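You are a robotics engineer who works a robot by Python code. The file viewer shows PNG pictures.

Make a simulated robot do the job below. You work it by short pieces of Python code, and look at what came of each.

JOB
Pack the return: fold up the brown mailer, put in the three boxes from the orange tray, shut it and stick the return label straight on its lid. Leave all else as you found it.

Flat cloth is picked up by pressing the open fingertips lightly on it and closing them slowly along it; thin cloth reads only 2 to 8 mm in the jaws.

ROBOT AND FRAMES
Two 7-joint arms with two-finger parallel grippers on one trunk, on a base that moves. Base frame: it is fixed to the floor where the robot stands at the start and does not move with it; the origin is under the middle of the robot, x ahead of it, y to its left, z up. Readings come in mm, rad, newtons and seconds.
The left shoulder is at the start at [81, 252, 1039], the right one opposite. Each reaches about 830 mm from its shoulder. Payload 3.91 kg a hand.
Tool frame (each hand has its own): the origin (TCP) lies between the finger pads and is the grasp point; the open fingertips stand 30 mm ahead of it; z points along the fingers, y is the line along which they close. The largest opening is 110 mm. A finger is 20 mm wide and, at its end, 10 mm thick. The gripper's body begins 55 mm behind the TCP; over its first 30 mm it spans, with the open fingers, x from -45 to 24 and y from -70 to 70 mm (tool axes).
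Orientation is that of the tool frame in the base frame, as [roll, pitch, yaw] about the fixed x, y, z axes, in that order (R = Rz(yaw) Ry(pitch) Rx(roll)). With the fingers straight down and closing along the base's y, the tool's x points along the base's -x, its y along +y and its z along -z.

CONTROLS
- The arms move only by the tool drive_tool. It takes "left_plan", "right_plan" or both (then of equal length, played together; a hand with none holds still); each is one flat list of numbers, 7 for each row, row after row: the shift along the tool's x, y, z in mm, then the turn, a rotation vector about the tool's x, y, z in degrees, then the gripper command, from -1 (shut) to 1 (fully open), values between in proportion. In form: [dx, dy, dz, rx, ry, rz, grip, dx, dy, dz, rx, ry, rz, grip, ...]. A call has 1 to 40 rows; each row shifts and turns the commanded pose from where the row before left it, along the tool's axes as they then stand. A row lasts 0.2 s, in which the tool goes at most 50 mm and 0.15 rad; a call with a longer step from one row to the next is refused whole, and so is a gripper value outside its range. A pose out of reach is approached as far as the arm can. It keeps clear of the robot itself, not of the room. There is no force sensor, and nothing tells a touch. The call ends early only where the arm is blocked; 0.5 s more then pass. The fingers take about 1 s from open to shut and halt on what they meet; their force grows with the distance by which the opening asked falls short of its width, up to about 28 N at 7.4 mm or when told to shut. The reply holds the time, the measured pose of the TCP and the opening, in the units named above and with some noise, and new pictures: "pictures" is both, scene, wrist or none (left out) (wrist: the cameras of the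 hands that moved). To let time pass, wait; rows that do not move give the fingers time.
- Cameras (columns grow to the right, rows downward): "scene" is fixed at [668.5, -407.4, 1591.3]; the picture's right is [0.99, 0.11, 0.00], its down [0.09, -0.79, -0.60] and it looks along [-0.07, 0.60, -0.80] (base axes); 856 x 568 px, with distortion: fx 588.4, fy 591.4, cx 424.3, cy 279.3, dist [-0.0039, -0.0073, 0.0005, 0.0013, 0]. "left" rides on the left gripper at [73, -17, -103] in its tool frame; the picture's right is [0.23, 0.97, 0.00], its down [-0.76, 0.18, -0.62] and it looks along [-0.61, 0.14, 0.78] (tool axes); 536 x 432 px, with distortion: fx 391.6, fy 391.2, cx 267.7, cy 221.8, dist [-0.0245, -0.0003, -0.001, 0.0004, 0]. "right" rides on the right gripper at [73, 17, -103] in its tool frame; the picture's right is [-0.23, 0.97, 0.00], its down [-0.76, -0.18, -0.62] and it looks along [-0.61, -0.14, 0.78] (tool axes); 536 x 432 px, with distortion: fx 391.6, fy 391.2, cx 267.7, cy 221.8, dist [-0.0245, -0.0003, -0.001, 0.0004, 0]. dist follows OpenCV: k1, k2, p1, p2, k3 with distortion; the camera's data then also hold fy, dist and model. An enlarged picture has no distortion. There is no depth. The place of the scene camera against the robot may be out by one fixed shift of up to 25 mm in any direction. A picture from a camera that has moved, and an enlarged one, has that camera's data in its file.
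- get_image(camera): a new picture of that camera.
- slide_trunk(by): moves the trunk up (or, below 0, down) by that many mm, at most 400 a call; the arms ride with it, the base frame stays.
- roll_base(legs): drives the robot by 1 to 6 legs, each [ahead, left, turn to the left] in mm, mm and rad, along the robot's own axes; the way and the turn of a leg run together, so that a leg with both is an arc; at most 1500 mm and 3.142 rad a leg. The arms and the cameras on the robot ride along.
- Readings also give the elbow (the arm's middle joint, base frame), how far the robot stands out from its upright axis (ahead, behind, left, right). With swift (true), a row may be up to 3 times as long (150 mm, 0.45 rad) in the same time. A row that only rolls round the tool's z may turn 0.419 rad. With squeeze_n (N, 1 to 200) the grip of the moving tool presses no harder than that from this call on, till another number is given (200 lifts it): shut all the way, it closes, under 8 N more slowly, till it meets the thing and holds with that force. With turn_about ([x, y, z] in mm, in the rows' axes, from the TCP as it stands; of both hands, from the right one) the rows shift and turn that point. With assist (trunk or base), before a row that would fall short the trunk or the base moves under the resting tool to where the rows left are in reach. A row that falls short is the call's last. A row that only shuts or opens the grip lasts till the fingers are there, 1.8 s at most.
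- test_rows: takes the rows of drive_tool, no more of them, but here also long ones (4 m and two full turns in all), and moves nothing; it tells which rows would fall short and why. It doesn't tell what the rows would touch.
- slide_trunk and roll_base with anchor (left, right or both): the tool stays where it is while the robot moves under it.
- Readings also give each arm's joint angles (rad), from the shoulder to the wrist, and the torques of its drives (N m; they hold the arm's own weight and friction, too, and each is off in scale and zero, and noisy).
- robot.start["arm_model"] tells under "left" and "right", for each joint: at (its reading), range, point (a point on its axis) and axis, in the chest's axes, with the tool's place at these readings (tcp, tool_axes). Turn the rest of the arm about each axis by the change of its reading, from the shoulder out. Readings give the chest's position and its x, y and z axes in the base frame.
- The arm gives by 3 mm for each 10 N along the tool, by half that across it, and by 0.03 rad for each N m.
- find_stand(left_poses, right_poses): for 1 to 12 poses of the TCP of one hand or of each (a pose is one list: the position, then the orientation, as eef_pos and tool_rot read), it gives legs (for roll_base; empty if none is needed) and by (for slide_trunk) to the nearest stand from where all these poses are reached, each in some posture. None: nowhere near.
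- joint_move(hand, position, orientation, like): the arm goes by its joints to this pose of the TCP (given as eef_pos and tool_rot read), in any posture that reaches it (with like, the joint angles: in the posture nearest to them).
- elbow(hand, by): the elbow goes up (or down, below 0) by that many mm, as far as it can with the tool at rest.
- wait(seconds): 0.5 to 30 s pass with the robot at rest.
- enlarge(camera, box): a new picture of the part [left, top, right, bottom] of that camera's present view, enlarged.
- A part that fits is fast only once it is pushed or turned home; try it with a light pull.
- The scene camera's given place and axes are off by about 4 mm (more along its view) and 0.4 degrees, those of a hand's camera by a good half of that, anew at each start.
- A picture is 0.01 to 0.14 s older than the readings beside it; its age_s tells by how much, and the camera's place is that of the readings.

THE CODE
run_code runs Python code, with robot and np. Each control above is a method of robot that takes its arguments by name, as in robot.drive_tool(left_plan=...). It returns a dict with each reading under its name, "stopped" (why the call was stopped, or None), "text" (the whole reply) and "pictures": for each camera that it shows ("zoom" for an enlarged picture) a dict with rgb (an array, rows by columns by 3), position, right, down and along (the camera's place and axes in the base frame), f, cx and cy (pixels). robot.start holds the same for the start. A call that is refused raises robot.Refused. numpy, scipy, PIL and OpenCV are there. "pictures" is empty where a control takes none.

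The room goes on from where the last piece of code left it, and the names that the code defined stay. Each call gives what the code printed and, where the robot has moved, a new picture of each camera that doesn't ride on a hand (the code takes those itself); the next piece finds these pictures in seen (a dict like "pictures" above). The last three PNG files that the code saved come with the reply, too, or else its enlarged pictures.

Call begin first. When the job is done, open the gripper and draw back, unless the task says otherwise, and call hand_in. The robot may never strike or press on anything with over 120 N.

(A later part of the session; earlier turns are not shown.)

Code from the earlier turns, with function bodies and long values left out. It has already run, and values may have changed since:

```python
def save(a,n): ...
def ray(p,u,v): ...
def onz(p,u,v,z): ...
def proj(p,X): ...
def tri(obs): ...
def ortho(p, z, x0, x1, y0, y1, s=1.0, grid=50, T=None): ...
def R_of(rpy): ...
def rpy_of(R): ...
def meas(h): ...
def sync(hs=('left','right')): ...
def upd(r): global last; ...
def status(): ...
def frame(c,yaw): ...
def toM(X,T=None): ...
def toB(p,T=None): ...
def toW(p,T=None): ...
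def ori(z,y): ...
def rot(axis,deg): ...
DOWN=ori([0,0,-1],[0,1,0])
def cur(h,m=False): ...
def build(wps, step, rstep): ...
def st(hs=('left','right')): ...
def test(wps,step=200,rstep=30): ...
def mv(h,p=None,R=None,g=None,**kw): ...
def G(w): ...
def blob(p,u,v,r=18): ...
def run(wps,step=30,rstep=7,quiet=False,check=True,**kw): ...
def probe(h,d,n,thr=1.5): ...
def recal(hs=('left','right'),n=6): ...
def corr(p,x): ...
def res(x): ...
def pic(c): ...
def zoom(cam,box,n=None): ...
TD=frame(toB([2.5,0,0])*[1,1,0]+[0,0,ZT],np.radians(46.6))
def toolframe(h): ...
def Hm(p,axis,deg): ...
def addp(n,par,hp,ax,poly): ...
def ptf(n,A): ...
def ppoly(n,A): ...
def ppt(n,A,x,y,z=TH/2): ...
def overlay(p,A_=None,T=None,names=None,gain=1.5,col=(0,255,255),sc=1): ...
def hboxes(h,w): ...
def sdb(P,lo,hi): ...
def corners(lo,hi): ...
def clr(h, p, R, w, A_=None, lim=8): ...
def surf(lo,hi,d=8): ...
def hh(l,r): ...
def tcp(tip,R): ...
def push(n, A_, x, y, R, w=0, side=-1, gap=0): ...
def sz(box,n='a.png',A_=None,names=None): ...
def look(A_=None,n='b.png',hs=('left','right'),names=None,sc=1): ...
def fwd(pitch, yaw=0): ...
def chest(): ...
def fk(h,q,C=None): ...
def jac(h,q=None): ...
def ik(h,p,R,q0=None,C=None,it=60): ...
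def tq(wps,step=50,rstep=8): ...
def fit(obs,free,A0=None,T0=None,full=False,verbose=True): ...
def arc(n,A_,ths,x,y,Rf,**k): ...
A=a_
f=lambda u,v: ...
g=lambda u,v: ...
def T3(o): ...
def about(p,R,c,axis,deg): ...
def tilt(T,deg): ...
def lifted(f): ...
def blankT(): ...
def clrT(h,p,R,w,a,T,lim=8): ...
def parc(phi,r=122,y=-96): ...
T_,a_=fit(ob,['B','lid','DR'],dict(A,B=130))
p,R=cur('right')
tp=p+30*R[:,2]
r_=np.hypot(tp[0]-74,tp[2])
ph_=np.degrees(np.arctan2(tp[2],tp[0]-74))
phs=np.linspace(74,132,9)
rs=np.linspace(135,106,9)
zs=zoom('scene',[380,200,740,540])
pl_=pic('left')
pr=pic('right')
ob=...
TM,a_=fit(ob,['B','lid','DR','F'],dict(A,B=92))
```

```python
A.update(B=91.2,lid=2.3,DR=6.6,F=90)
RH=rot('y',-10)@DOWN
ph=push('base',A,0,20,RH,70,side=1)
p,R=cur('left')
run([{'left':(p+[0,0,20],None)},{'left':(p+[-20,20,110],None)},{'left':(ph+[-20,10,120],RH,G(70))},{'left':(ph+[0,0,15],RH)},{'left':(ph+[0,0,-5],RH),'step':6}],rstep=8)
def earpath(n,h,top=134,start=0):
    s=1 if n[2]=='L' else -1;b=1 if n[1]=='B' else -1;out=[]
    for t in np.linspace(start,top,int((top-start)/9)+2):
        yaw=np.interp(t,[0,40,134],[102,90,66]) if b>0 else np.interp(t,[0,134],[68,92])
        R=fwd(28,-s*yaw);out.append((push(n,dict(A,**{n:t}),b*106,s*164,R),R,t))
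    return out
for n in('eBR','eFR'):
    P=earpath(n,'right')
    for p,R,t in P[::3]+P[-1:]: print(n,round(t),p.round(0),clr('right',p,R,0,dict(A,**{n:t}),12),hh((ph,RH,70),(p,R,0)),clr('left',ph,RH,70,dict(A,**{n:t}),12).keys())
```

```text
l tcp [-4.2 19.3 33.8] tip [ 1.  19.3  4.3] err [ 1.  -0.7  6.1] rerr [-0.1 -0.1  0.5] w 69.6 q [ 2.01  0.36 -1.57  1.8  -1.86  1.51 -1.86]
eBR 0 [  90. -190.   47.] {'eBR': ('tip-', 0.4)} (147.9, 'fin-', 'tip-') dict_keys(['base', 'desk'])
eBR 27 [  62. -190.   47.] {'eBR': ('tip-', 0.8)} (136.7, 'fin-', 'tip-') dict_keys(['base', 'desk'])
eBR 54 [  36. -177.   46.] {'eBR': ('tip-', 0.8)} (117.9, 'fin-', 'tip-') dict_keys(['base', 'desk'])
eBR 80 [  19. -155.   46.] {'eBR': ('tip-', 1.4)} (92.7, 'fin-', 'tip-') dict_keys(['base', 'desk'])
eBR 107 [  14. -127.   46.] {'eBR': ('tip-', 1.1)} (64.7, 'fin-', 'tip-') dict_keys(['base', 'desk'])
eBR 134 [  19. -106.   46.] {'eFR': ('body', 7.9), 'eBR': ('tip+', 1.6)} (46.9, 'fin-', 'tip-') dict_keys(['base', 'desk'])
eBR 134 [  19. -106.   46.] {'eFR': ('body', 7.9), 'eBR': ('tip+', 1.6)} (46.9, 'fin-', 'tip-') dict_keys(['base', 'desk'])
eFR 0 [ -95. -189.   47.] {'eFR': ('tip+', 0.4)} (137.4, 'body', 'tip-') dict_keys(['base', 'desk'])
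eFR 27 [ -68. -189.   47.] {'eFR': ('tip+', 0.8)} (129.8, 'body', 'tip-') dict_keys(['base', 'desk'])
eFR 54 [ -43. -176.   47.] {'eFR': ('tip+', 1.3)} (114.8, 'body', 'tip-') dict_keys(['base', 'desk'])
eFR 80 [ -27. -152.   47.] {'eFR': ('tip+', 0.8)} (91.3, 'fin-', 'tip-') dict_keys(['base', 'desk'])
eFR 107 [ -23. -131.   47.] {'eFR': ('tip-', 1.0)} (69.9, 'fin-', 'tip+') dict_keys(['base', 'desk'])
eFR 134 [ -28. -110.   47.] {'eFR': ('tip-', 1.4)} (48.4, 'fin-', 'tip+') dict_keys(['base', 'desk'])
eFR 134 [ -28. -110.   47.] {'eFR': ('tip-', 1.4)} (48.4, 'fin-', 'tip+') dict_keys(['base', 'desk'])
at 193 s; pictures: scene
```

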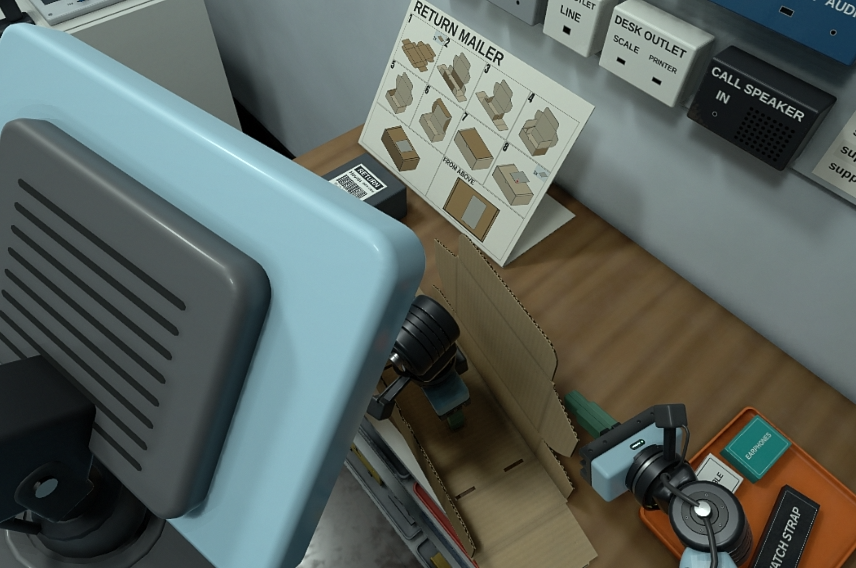

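```python
P=earpath('eBR','right');p0,R0_,_=P[0]
p,R=cur('right')
run([{'right':(p+[5,-75,0],None)},{'right':(p0+[22,-10,20],R0_)},{'right':(p0+[10,0,0],R0_)}])
run([{'right':q[:2]} for q in P],step=10);st(['left'])
pr=pic('right');save(overlay(pr,dict(A,eBR=134),sc=1.5),'a.png')
p,R=cur('right')
run([{'right':(p+[-6,-25,2],R)},{'right':(p+[-6,-75,10],R)}],step=12)
pr2=pic('right');save(overlay(pr2,dict(A,eBR=90),sc=1.5),'b.png')
zs=zoom('scene',[380,300,640,568]);save(overlay(zs,dict(A,eBR=90)),'c.png')
```

```text
r tcp [  99.3 -187.3   47.6] tip [  93.7 -161.4   33.5] err [-0.3  2.6  0.5] rerr [0.  0.2 0.1] w 0.2 q [ 1.76  0.87 -1.39  1.43 -0.7   1.06 -1.44]
r tcp [  19.  -105.6   46.9] tip [ 29.9 -81.5  32.7] err [-0.4  0.5  1. ] rerr [-0.3 -0.  -0.4] w 0.2 q [ 1.68  0.95 -1.48  2.16 -2.42  0.46  0.55]
l tcp [-4.5 19.6 33.8] tip [ 0.6 19.6  4.2] err [ 0.7 -0.4  6.1] rerr [-0.   0.1  0.4] w 69.5 q [ 2.01  0.36 -1.57  1.8  -1.86  1.51 -1.86]
r tcp [  12.8 -181.    58.3] tip [  23.6 -156.9   44.1] err [-0.6  0.   2.4] rerr [-0.2  0.   0. ] w 0.2 q [ 1.83  1.2  -1.65  2.22 -2.14  0.29  0.29]
at 201 s; pictures: scene, a.png, b.png, c.png
```

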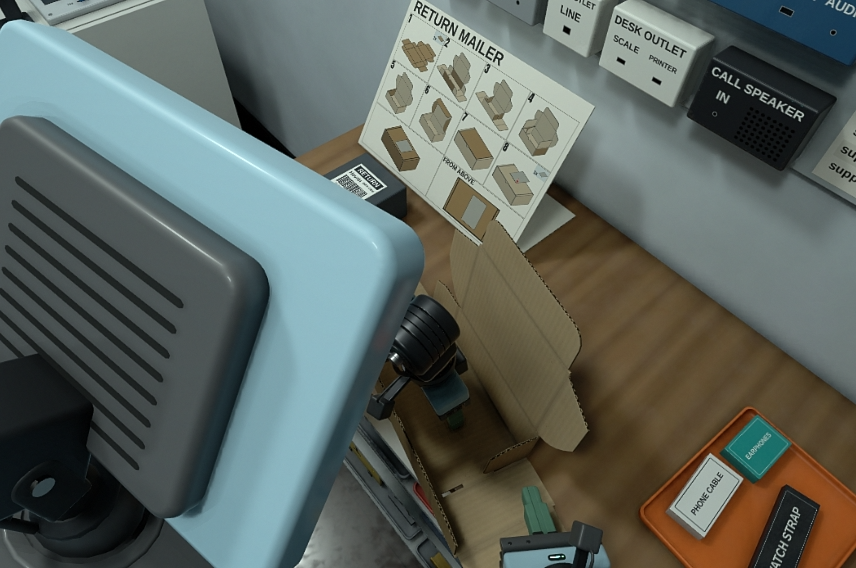

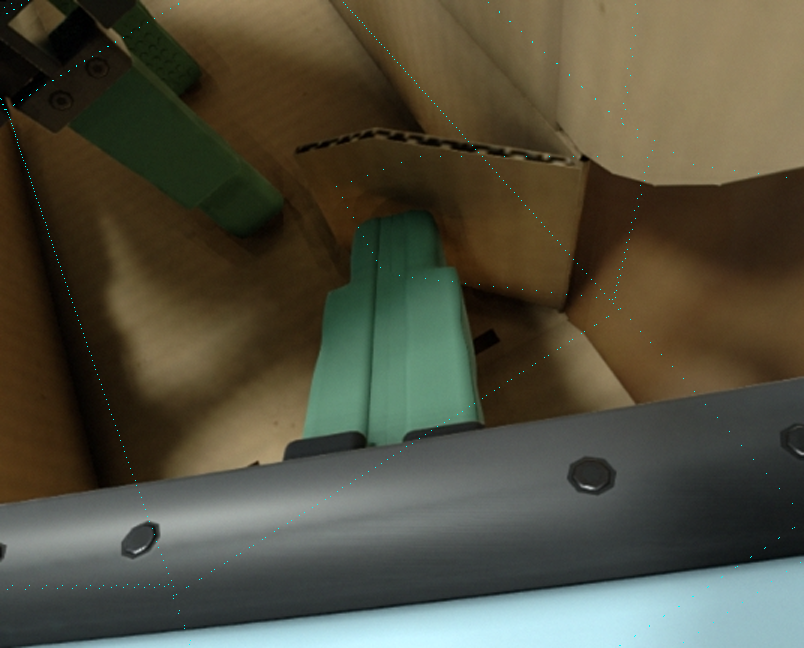

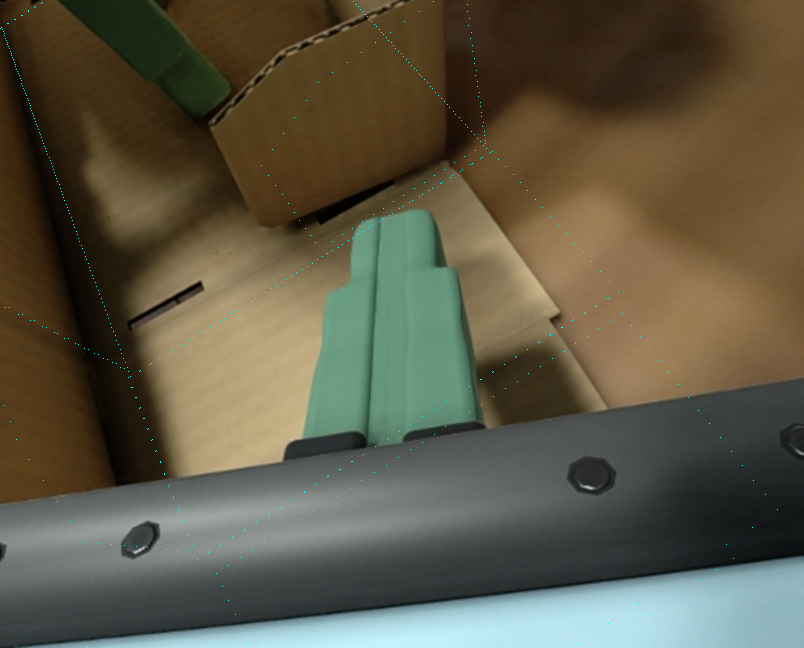

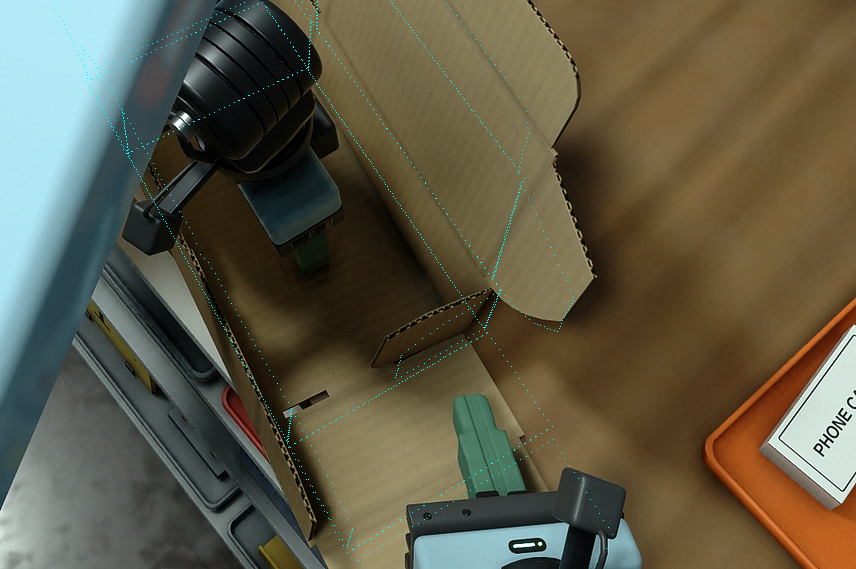

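```python
ob=[(pr2,'base',74,-113,*f(446,160)),(pr2,'SR',74.7,-183.3,*f(559,316)),(pr2,'base',-23.6,-108.5,*f(202,286)),(pr2,'base',-54.2,-108.5,*f(130,326)),(pr2,'eBR',123,-181.2,*f(212,124)),(pr2,'eBR',136.4,-157,*f(285,53)),(pr2,'eBR',80.4,-181.2,*f(258,222)),
(zs,'eBR',123,-181.2,372,367),(zs,'eBR',136.4,-157,387,338),(zs,'B',142,-112.7,492,290),(zs,'lid',284.5,-104.7,556,155),(zs,'DR',257,-162.7,595,277),(zs,'base',-39,-108.5,306,403),(zs,'eFR',-123,-181.2,312,537)]
TM,a_=fit(ob,['B','lid','DR','F','eBR'],dict(A,B=84,eBR=95));W=TM.copy();A=a_
print(toW(TM[:3,3],TD),np.degrees(np.arctan2(TM[1,0],TM[0,0]))-46.6)
pl_=pic('left');save(overlay(pl_,A,sc=1.5),'a.png');zs=zoom('scene',[380,200,740,568]);save(overlay(zs,A),'b.png');st()
```

```text
dx,dy,yaw,dz,roll,pitch [-8.   7.7 -3.1  0.  -0.  -0. ] {'B': 83.2, 'lid': -1.2, 'DR': 5.1, 'F': 87.0, 'eBR': 93.0} res [ 0.5  1.4  0.5  1.1  1.5  1.7  0.4 19.8 26.7  1.8  0.6  0.3  1.4  6.6]
[64.832  1.845  0.001] -13.74587642820287
l tcp [ 2.8 12.  33.8] tip [ 8.  12.3  4.2] err [ 0.7 -0.4  6.1] rerr [-0.   0.1  0.4] w 69.5 q [ 2.01  0.36 -1.57  1.8  -1.86  1.51 -1.86]
r tcp [  31.  -187.4   58.3] tip [  40.4 -162.7   44.1] err [-0.6 -0.   2.4] rerr [-0.2  0.   0. ] w 0.2 q [ 1.83  1.2  -1.65  2.22 -2.14  0.29  0.29]
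at 201 s; pictures: a.png, b.png
```

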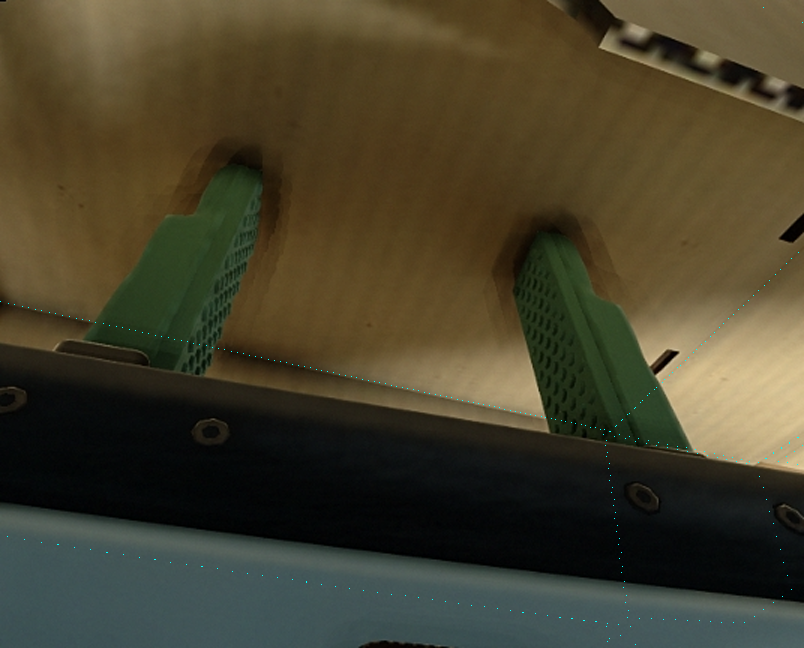

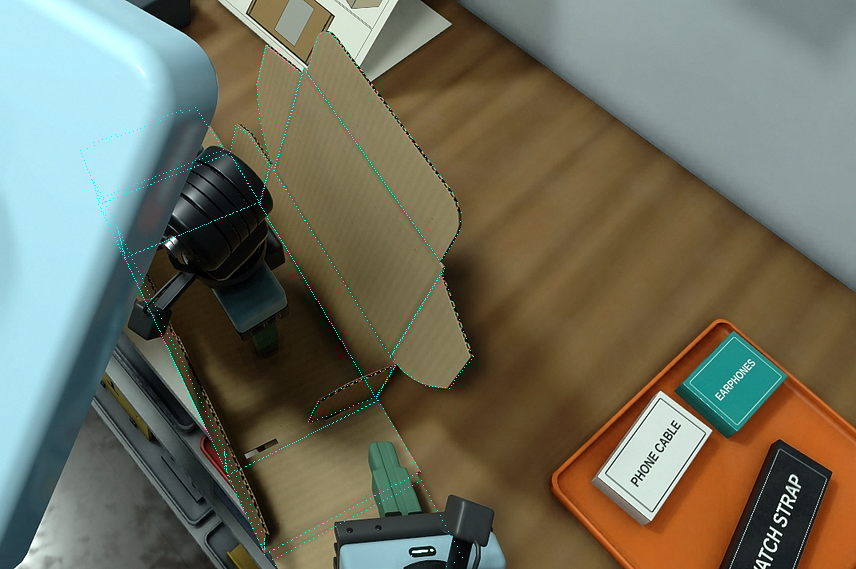

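```python
def earpath(n,top=130,start=0,N=9):
    s=1 if n[2]=='L' else -1;b=1 if n[1]=='B' else -1;out=[]
    for t in np.linspace(start,top,N):
        yaw=np.interp(t,[0,40,134],[102,92,72]) if b>0 else np.interp(t,[0,134],[70,90])
        zz=np.interp(t,[0,80,134],[27,27,17])
        R=fwd(35,-s*yaw);out.append((push(n,dict(A,**{n:t}),b*(74+zz),s*166,R),R,t))
    return out
P=earpath('eFR');p0,R0_,_=P[0]
for p,R,t in P[::2]: print(round(t),p.round(0),clr('right',p,R,0,dict(A,eFR=t),12),hh(cur('left')+(70,),(p,R,0)))
p,R=cur('right')
run([{'right':([30,-245,80],R)},{'right':([-60,-250,85],fwd(38,78))},{'right':(p0+[-22,-45,25],R0_)},{'right':(p0+[-10,0,0],R0_)}])
pe,Re,_=P[-1]
run([{'right':q[:2]} for q in P]+[{'right':(pe,Re)},{'right':(pe+[6,-35,3],Re)},{'right':(pe+[6,-75,18],Re)}],step=45);st(['left'])
pr2=pic('right');save(overlay(pr2,dict(A,eFR=90),sc=1.5),'b.png')
zs=zoom('scene',[380,300,640,568]);save(overlay(zs,dict(A,eFR=90)),'c.png')
```

```text
0 [ -96. -189.   44.] {'eFR': ('tip+', 0.1)} (134.4, 'body', 'tip+')
32 [ -63. -187.   46.] {'eFR': ('tip+', 1.1)} (122.5, 'body', 'tip-')
65 [ -35. -167.   47.] {'eFR': ('tip+', 1.2)} (98.5, 'body', 'tip-')
98 [ -23. -137.   45.] {'eFR': ('tip-', 1.0)} (70.0, 'fin-', 'tip+')
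130 [ -27. -110.   38.] {'eFR': ('tip-', 0.6)} (42.8, 'fin-', 'tip+')
Traceback (most recent call last):
  File "code55", line 12, in <module>
    run([{'right':([30,-245,80],R)},{'right':([-60,-250,85],fwd(38,78))},{'right':(p0+[-22,-45,25],R0_)},{'right':(p0+[-10,0,0],R0_)}])
    ~~~^^^^^^^^^^^^^^^^^^^^^^^^^^^^^^^^^^^^^^^^^^^^^^^^^^^^^^^^^^^^^^^^^^^^^^^^^^^^^^^^^^^^^^^^^^^^^^^^^^^^^^^^^^^^^^^^^^^^^^^^^^^^^^^^
  File "code15", line 9, in run
    raise RuntimeError('chunk %d: '%i+t['text'])
RuntimeError: chunk 0: right hand would fall short: row 8, 9, 10 (row 8: joint 4 at its end (1 is at the shoulder); short by 16.0 mm and 0.035 rad; the last pose is in reach with the trunk moved by 100.0 mm; with assist the robot looks for a place from which the rows are in reach)
at 201 s; pictures: scene
```

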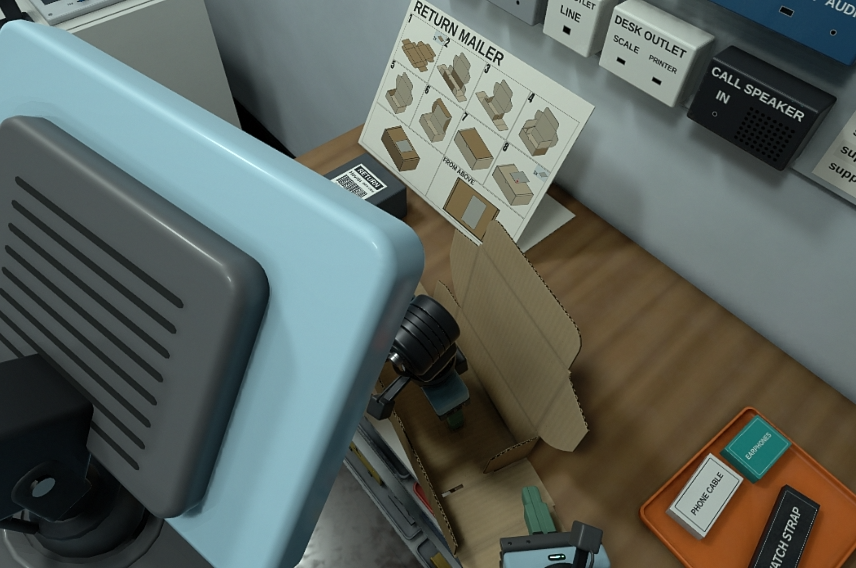

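```python
phold,Rhold=cur('left')
mv('left',phold+[0,0,20]);mv('right',[30,-235,90])
r=upd(robot.slide_trunk(by=110,anchor='both'));print(r['stopped']);recal(n=4)
RH=rot('y',-10)@DOWN
ph=push('base',A,0,15,RH,70,side=1)
run([{'left':(ph+[0,0,12],RH)},{'left':(ph+[0,0,-5],RH),'step':6}])
run([{'right':([-60,-250,85],fwd(38,78))},{'right':(p0+[-22,-45,25],R0_)},{'right':(p0+[-10,0,0],R0_)}])
pe,Re,_=P[-1]
run([{'right':q[:2]} for q in P]+[{'right':(pe,Re)},{'right':(pe+[6,-35,3],Re)},{'right':(pe+[6,-75,18],Re)}],step=45);st(['left'])
pr2=pic('right');save(overlay(pr2,dict(A,eFR=90),sc=1.5),'b.png')
zs=zoom('scene',[380,300,640,568]);save(overlay(zs,dict(A,eFR=90)),'c.png')
```

```text
l tcp [ 2.9 10.3 47.8] tip [ 8.1 10.5 18.2] err [ 0.8 -2.1  0.1] rerr [-0.1  0.1  0.3] w 69.4 q [ 2.03  0.36 -1.55  1.81 -1.83  1.53 -1.86]
r tcp [  30.9 -234.2   92.5] tip [  40.5 -209.4   78.6] err [0.9 0.8 2.5] rerr [ 0.3 -0.3 -0. ] w 0.2 q [ 2.02  1.36 -1.76  2.26 -1.61  0.28 -0.19]
None
left recal [ 0.8 -0.7  0.3] [-0.06  0.03  0.53] sd [0.3 0.5 0.4]
right recal [-0.8  0.7  1.3] [-0.14  0.24 -0.02] sd [0.3 0.4 0.4]
l tcp [-5.3 16.6 32. ] tip [-0.1 16.6  2.5] err [-0.   1.6  4.3] rerr [-0.   0.   0.1] w 69.4 q [ 1.73  0.33 -1.74  1.64 -1.98  1.28 -1.97]
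r tcp [-107.4 -188.4   43.5] tip [ -99.1 -165.4   26.2] err [-1.7  0.7 -0.8] rerr [-0.2 -0.2  0.3] w 0.2 q [ 0.85  1.11 -1.24  2.33 -2.75  0.48  0.45]
r tcp [ -20.8 -185.3   56.6] tip [ -20.3 -160.7   39.4] err [ 0.1 -0.2  0.4] rerr [ 0.1 -0.4 -0.2] w 0.2 q [ 1.38  1.05 -1.54  1.96 -1.27  0.42 -0.93]
l tcp [-5.1 16.7 31.9] tip [ 0.  16.6  2.3] err [0.1 1.7 4.2] rerr [-0.   0.1  0.1] w 69.4 q [ 1.72  0.33 -1.74  1.63 -1.98  1.27 -1.97]
at 214 s; pictures: scene, b.png, c.png
```

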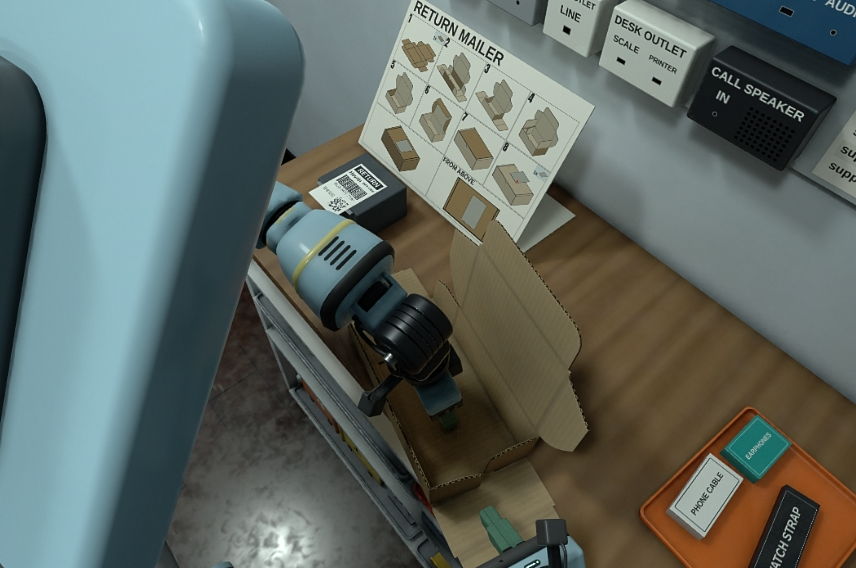

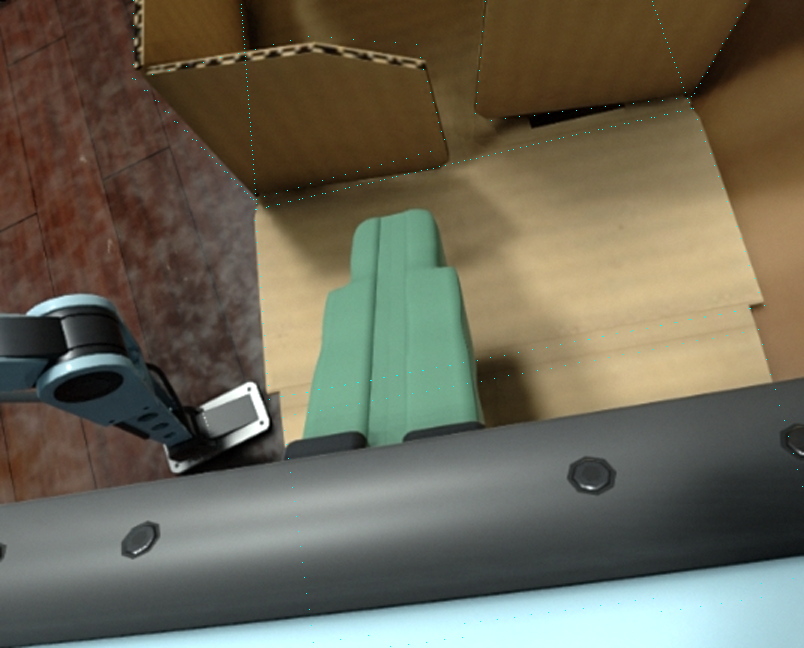

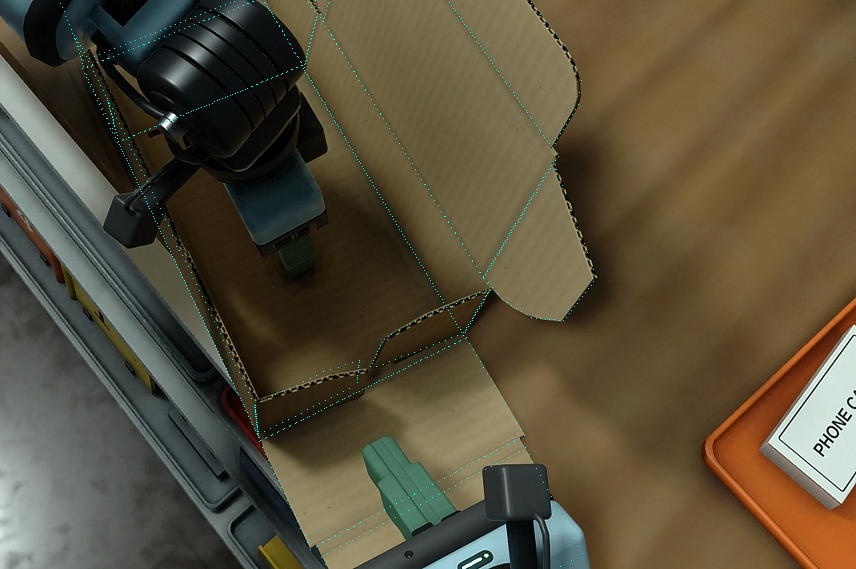

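```python
ob=[(pr2,'base',74,-113,*f(690,98)),(pr2,'SR',74.7,-183.3,*f(764,303)),(pr2,'SR',-74.7,-183.3,*f(268,392)),(pr2,'base',-74,-113,*f(257,201)),(pr2,'eFR',-123,-181.2,*f(426,64)),(pr2,'eFR',-135.7,-157,*f(312,47)),(pr2,'F',-140.6,-112.7,*f(139,70)),(pr2,'eBR',80.4,-181.2,*f(475,109)),
(zs,'eBR',136.4,-157,421,318),(zs,'eBR',123,-181.2,387,338),(zs,'B',142,-112.7,492,290),(zs,'lid',284.5,-104.7,556,155),(zs,'DR',257,-162.7,595,277),(zs,'eFR',-123,-181.2,368,372),(zs,'F',-140.6,-112.7,258,401)]
TM,A=fit(ob,['B','lid','DR','F','eBR','eFR'],dict(A,eFR=85));W=TM.copy()
P=earpath('eFR',137,75,5);pe,Re,_=P[-1]
run([{'right':q[:2]} for q in P]+[{'right':(pe,Re)},{'right':(pe+[6,-35,3],Re)},{'right':(pe+[6,-75,18],Re)}],step=45);st(['left'])
pr2=pic('right');save(overlay(pr2,dict(A,eFR=90),sc=1.5),'b.png')
```

```text
dx,dy,yaw,dz,roll,pitch [ 1.4  0.9 -0.4  0.  -0.   0. ] {'B': 82.9, 'lid': -0.5, 'DR': 4.8, 'F': 87.8, 'eBR': 91.7, 'eFR': 82.6} res [1.  0.2 0.5 0.8 1.4 1.  0.5 1.1 2.9 1.4 1.6 0.4 0.  1.7 0.7]
r tcp [ -24.  -179.7   56.1] tip [ -24.  -155.1   38.8] err [-0.3  0.   1.4] rerr [-0.1 -0.3  0.1] w 0.2 q [ 1.4   1.04 -1.58  1.96 -1.31  0.41 -0.88]
l tcp [-6.6 15.7 31.9] tip [-1.4 15.7  2.4] err [0.1 1.7 4.2] rerr [-0.   0.   0.1] w 69.4 q [ 1.72  0.33 -1.74  1.63 -1.98  1.27 -1.97]
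at 216 s; pictures: scene, b.png
```

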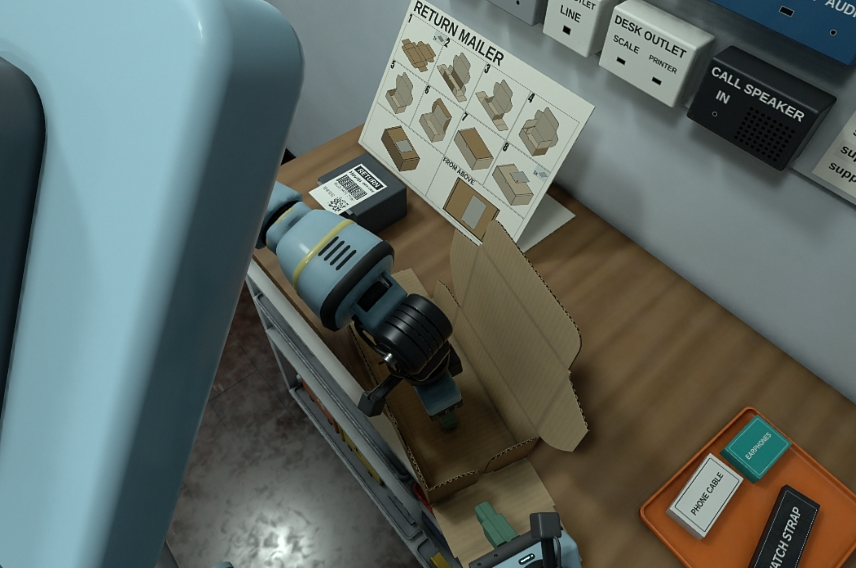

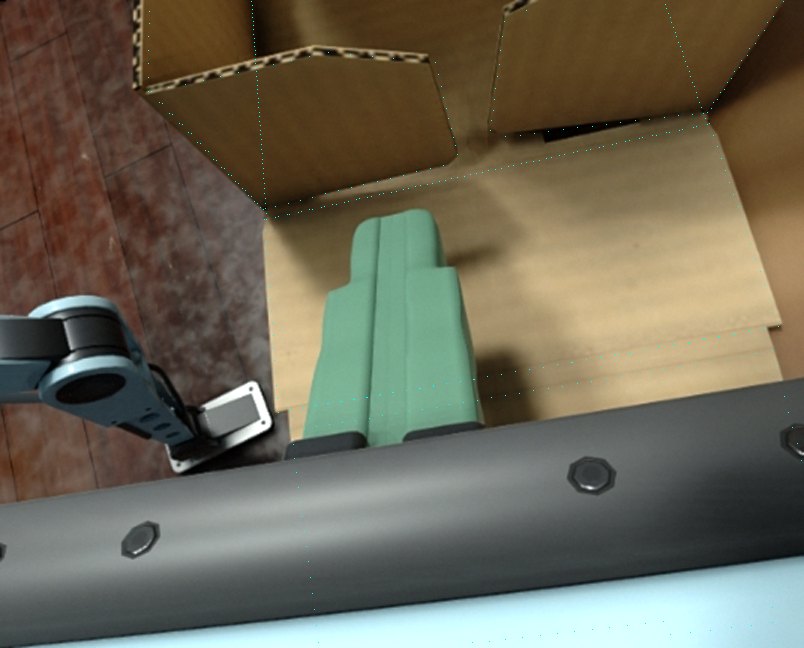

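```python
A.update(eFR=89.5,F=87)
def deskclr(h,p,R,w):
    best=(1e9,)
    for b,bx in hboxes(h,w).items():
        P=toW(toB(surf(*bx,6)@R.T+p),TD);d=sdb(P,[0,-560,-800],[530,560,0]).min();best=min(best,(round(float(d),1),b))
    return best
def sidepose(s,x,c,n,th,w):
    # inner/upper finger tip touches plane through c (u,z) with outward normal n; hand tilt th (deg from vertical); returns TCP,R, lower finger inner corner
    t=np.radians(th);ey=np.array([np.cos(t),np.sin(t)]);ez=np.array([np.sin(t),-np.cos(t)]);n=np.array(n);c=np.array(c)
    k=0 if ey@n>0 else 9.0
    ci=c-k*ey      # inner corner of the upper finger tip
    mid=ci-ey*w/2;T=mid-30*ez;low=ci-ey*w
    return np.array([x,s*(115-T[0]),T[1]]),rot('x',-s*th)@DOWN,low
def phaseA(s,al,x,w=58,rho=118):
    a=np.radians(al);r=np.array([-np.cos(a),np.sin(a)]);n=np.array([-np.sin(a),-np.cos(a)])
    return sidepose(s,x,np.array([0,.75])+rho*r+.75*n,n,90-al*35/90,w)
def phaseB(s,be,x,w=58,rho=46,gap=1.5,th=None):
    b=np.radians(be);b1=b/2;r=np.array([np.sin(b),np.cos(b)]);n=np.array([-np.cos(b),np.sin(b)])
    c=np.array([0,69.])+6.5*np.array([np.sin(b1),np.cos(b1)])+rho*r+.75*n
    if th is None:
        for th in np.arange(55,-.1,-.5):
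            o=sidepose(s,x,c,n,th,w)
            if o[2][0]<=-.75-gap: break
    return sidepose(s,x,c,n,th,w)+(th,)
RH=rot('y',-8)@DOWN
ph=push('base',A,5,42,RH,60,side=1)
for al in (0,15,30,45,60,75,90):
    p,R,low=phaseA(-1,al,np.interp(al,[0,45,90],[-45,-45,-25]));print(al,p.round(0),low.round(0),clr('right',p,R,58,dict(A,SR=al),10),deskclr('right',p,R,58))
for be in (0,20,40,60,80,100,110,120):
    p,R,low,th=phaseB(-1,be,-25,rho=np.interp(be,[0,60,120],[43,47,54]));a=dict(A,SR=90,tR=be/2,IR=be/2)
    print(be,th,p.round(0),low.round(0),clr('right',p,R,58,a,10),hh((ph,RH,60),(p,R,58)),clr('left',ph,RH,60,a,20).keys())
p,R,_=phaseA(-1,0,-45)
print(tq([{'right':([-30,-300,110],fwd(50,90))},{'right':([-50,-330,110],rot('z',-90)@DOWN)},{'right':([-60,-340,110],DOWN)},{'right':(p+[-20,-60,100],R)},{'right':(p+[0,-50,-12],R)},{'right':(p,R)}]))
```

```text
0 [ -45. -263.  -38.] [-118.  -67.] {'IR': ('tip+', -0.8), 'desk': ('body', -94.0)} (10.5, 'mot')
15 [ -45. -263.   -4.] [-121.  -36.] {'IR': ('tip+', -0.6), 'desk': ('body', -54.3)} (10.4, 'mot')
30 [ -45. -255.   28.] [-116.   -7.] {'IR': ('tip+', -0.4), 'desk': ('tip-', -16.8)} (15.1, 'mot')
45 [ -45. -239.   56.] [-104.   20.] {'IR': ('tip+', -0.3), 'desk': ('tip-', 9.7)} (24.0, 'tip-')
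60 [ -38. -217.   80.] [-86.  41.] {'IR': ('tip+', -0.2)} (33.4, 'tip-')
75 [ -32. -191.   96.] [-64.  56.] {'IR': ('tip+', -0.1)} (46.9, 'tip-')
90 [ -25. -162.  105.] [-39.  64.] {'IR': ('tip+', -0.1)} (55.3, 'tip-')
0 55.0 [ -25. -162.  105.] [-39.  64.] {'IR': ('tip+', 0.1)} (100.9, 'body', 'tip+') dict_keys(['base', 'desk'])
20 55.0 [ -25. -146.  103.] [-23.  62.] {'IR': ('tip+', 0.7)} (84.6, 'body', 'tip+') dict_keys(['base', 'desk'])
40 55.0 [ -25. -125.  104.] [-2. 63.] {'eFR': ('tip-', 4.8), 'SR': ('tip-', 3.0), 'tR': ('tip-', 6.2), 'IR': ('tip+', 1.0)} (64.0, 'body', 'tip+') dict_keys(['base', 'desk'])
60 37.5 [ -25. -113.  105.] [-2. 63.] {'eFR': ('tip-', 5.0), 'SR': ('tip-', 2.9), 'tR': ('tip-', 5.3), 'IR': ('tip+', 0.9)} (49.1, 'body', 'tip+') dict_keys(['base', 'desk'])
80 18.5 [-25. -99. 103.] [-2. 65.] {'eFR': ('tip-', 5.0), 'SR': ('tip-', 2.4), 'tR': ('tip-', 3.6), 'IR': ('tip+', 1.1)} (38.4, 'body', 'tip+') dict_keys(['base', 'desk'])
100 0.0 [-25. -88.  95.] [-2. 65.] {'eFR': ('tip-', 4.6), 'SR': ('tip-', 2.0), 'tR': ('tip-', 2.0), 'IR': ('tip+', 0.8)} (23.1, 'body', 'body') dict_keys(['base', 'desk'])
110 7.5 [-25. -92.  81.] [-2. 48.] {'eFR': ('tip-', 4.9), 'SR': ('tip-', 2.4), 'tR': ('tip-', 5.0), 'IR': ('tip+', 0.8)} (31.1, 'body', 'body') dict_keys(['base', 'desk'])
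120 18.0 [-25. -99.  65.] [-2. 28.] {'eFR': ('tip-', 5.0), 'SR': ('tip-', 2.6), 'IR': ('tip+', 1.6)} (43.1, 'body', 'fin+') dict_keys(['base', 'desk'])
right hand would fall short: row 33, 34, 35 (row 33: joint 6, 7 at its end (1 is at the shoulder); short by 28.0 mm and 0.0 rad; another posture of the arm reaches the last pose; with assist the robot looks for a place from which the rows are in reach)
at 216 s; pictures: scene
```

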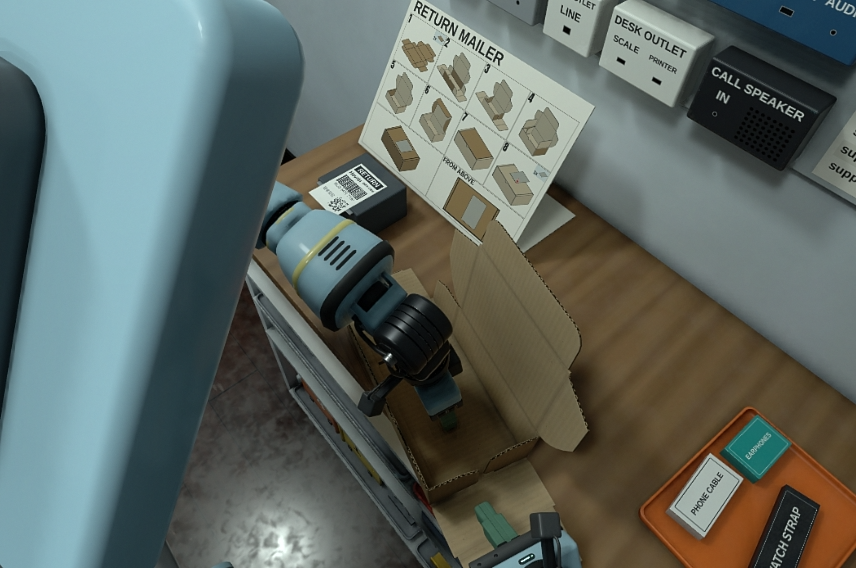

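```python
def liftpath(s,x0,top=88):
    n='L' if s>0 else 'R';out=[]
    for al in np.linspace(0,top,12):
        R=fwd(np.interp(al,[0,15,top],[8,10,35]),-s*80)
        out.append((push('I'+n,dict(A,**{'S'+n:al}),np.interp(al,[0,20,70],[x0,x0,-10]),s*228,R,gap=(4 if al==0 else 0)),R,al))
    return out
P=liftpath(-1,-45);p0,R0_,_=P[0]
for p,R,al in P[:4]+P[-1:]: print(al,p.round(0),clr('right',p,R,0,dict(A,SR=al),6),deskclr('right',p,R,0))
app=[{'right':([-45,-290,80],fwd(30,82))},{'right':(p0+[-12,-65,30],R0_)},{'right':(p0+[-10,-58,-6],R0_)},{'right':(p0+[0,0,-3],R0_)}]
for w_ in app: print(deskclr('right',*w_['right'],0),clr('right',*w_['right'],0,A,6))
print(tq(app+[{'right':q[:2]} for q in P]))
```

```text
0.0 [ -50. -257.   -9.] {'IR': ('fin+', -1.2), 'desk': ('mot', -47.1)} (16.4, 'body')
8.0 [ -50. -258.   11.] {'IR': ('fin-', -1.4), 'desk': ('mot', -25.9)} (17.6, 'body')
16.0 [ -50. -256.   27.] {'IR': ('tip-', 0.5), 'desk': ('mot', -8.3)} (21.5, 'body')
24.0 [ -47. -251.   44.] {'IR': ('tip-', 0.6)} (33.9, 'tip+')
88.0 [ -14. -151.  131.] {'IR': ('tip-', 1.3)} (105.2, 'tip+')
(64.1, 'tip+') {}
(45.5, 'body') {'desk': ('mot', -17.1)}
(39.9, 'body') {'desk': ('mot', -53.1)}
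(16.1, 'body') {'IR': ('fin-', 1.7), 'desk': ('mot', -50.1)}
every row is in reach
at 216 s; pictures: scene
```

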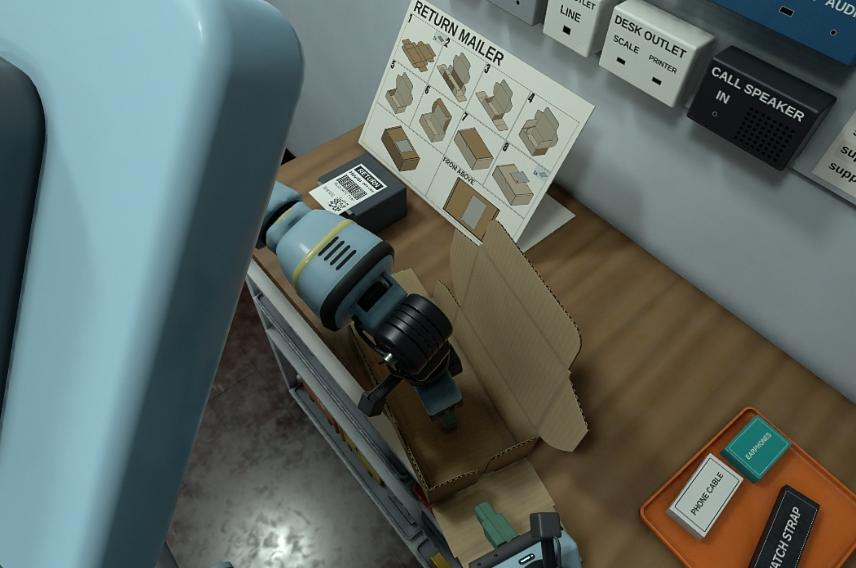

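```python
def liftpath(s,x0,top=88):
    n='L' if s>0 else 'R';out=[]
    for al in np.linspace(0,top,12):
        R=fwd(np.interp(al,[0,15,top],[-3,5,35]),-s*80)
        out.append((push('I'+n,dict(A,**{'S'+n:al}),np.interp(al,[0,20,70],[x0,x0,-10]),s*228,R,gap=(4 if al==0 else 0)),R,al))
    return out
P=liftpath(-1,-45);p0,R0_,_=P[0]
app=[{'right':([-45,-290,80],fwd(30,82))},{'right':(p0+[-12,-65,30],R0_)},{'right':(p0+[-10,-58,-6],R0_)},{'right':(p0+[0,0,-3],R0_),'step':15}]
print([deskclr('right',*w_['right'],0) for w_ in app])
mv('left',cur('left')[0]+[0,0,-1.5])
run(app)
run([{'right':q[:2]} for q in P],step=25);st(['left'])
a=dict(A,SR=88)
pr=pic('right');save(overlay(pr,a,sc=1.5),'a.png')
zs=zoom('scene',[380,300,640,568]);save(overlay(zs,a),'b.png')
```

```text
[(64.1, 'tip+'), (43.7, 'body'), (40.0, 'body'), (16.2, 'body')]
l tcp [-6.6 15.7 31.9] tip [-1.4 15.7  2.4] err [0.1 1.7 5.7] rerr [-0.   0.   0.1] w 69.4 q [ 1.72  0.33 -1.74  1.63 -1.98  1.27 -1.97]
r tcp [ -48.  -258.1  -18.3] tip [ -42.8 -228.6  -16.6] err [ 2.2 -0.6 -0.3] rerr [ 0.1 -0.4 -0.1] w 0.2 q [ 0.56  0.94 -0.97  1.53  0.02  0.86 -2.54]
r tcp [ -13.3 -153.7  130.4] tip [  -9.1 -129.4  113.3] err [ 0.9 -2.6 -0.2] rerr [ 0.3 -0.2  0.3] w 0.2 q [ 2.26  0.84 -2.44  2.14 -0.54 -0.09 -1.16]
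l tcp [-6.5 15.6 31.9] tip [-1.3 15.7  2.4] err [0.2 1.6 5.7] rerr [-0.   0.   0.1] w 69.4 q [ 1.72  0.33 -1.74  1.63 -1.98  1.27 -1.97]
at 223 s; pictures: scene, a.png, b.png
```

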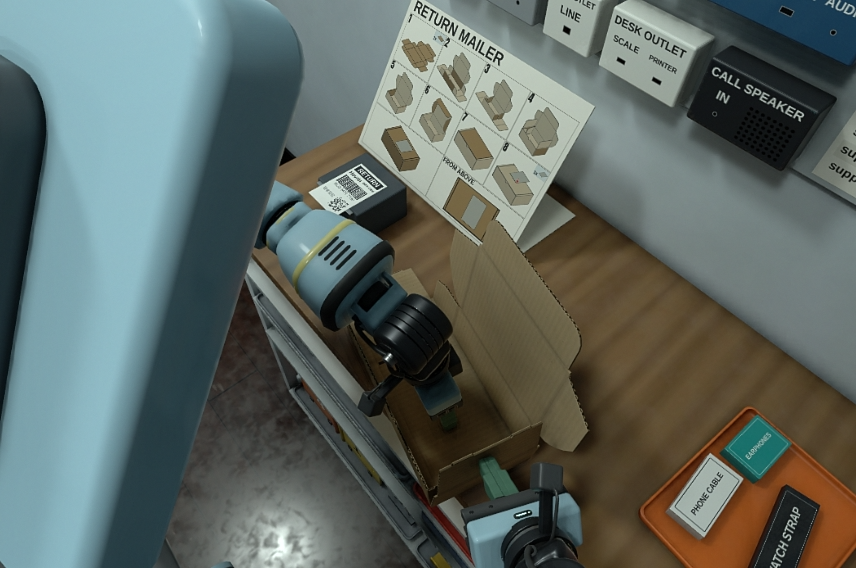

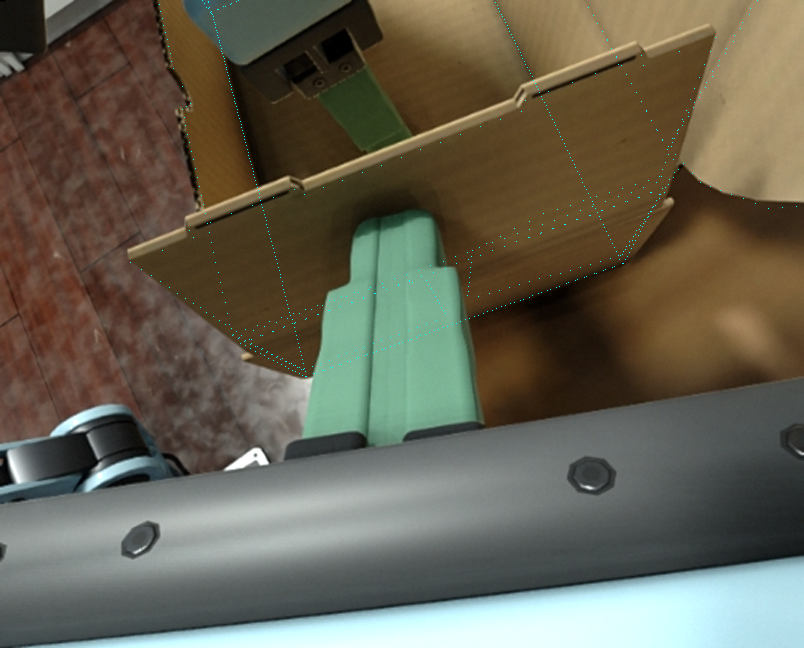

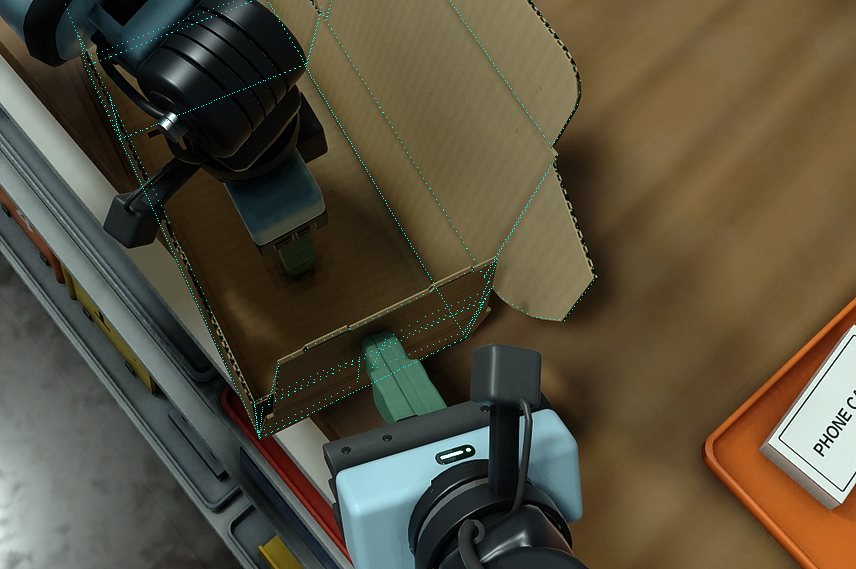

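```python
run([{'right':q[:2]} for q in P[::-1][1:8]],step=30)
p,R=cur('right')
run([{'right':(p+[0,-50,10],fwd(30,85))}])
pr=pic('right');save(overlay(pr,dict(A,SR=45),sc=1.5),'a.png')
run([{'left':(cur('left')[0]+[0,0,18],None)},{'left':(ph+[0,0,12],RH,G(60))},{'left':(ph+[0,0,-6],RH),'step':6}])
zs=zoom('scene',[380,300,640,568]);save(overlay(zs,dict(A,SR=45)),'b.png')
p,R=cur('right')
pS,RS_,low=phaseA(-1,35,-25,72);RS_=rot('x',55)@DOWN
print(p,pS,tq([{'right':([-20,-300,130],fwd(35,90))},{'right':([-20,-300,130],RS_)},{'right':([-25,-280,80],RS_)}]))
```

```text
r tcp [ -40.3 -244.2   58.5] tip [ -35.  -215.3   52.3] err [1.4 1.1 0.6] rerr [-0.1 -0.5 -0.1] w 0.2 q [ 0.75  1.19 -1.07  1.95 -0.13  0.42 -2.21]
r tcp [ -42.2 -295.7   67.2] tip [ -39.8 -269.8   52.2] err [-0.5 -0.4 -0.7] rerr [-0.  -0.5  0.1] w 0.2 q [ 1.18  1.38 -1.44  2.04 -0.66  0.43 -1.6 ]
l tcp [ 1.3 41.4 32.4] tip [ 5.6 41.5  2.7] err [ 0.5 -0.6  5.9] rerr [ 0.1 -0.1 -0.2] w 59.2 q [ 1.72  0.38 -1.73  1.6  -1.93  1.26 -2.08]
[ -41.696 -295.312   67.927] [ -25.    -251.837   31.141] every row is in reach
at 227 s; pictures: scene, a.png, b.png
```

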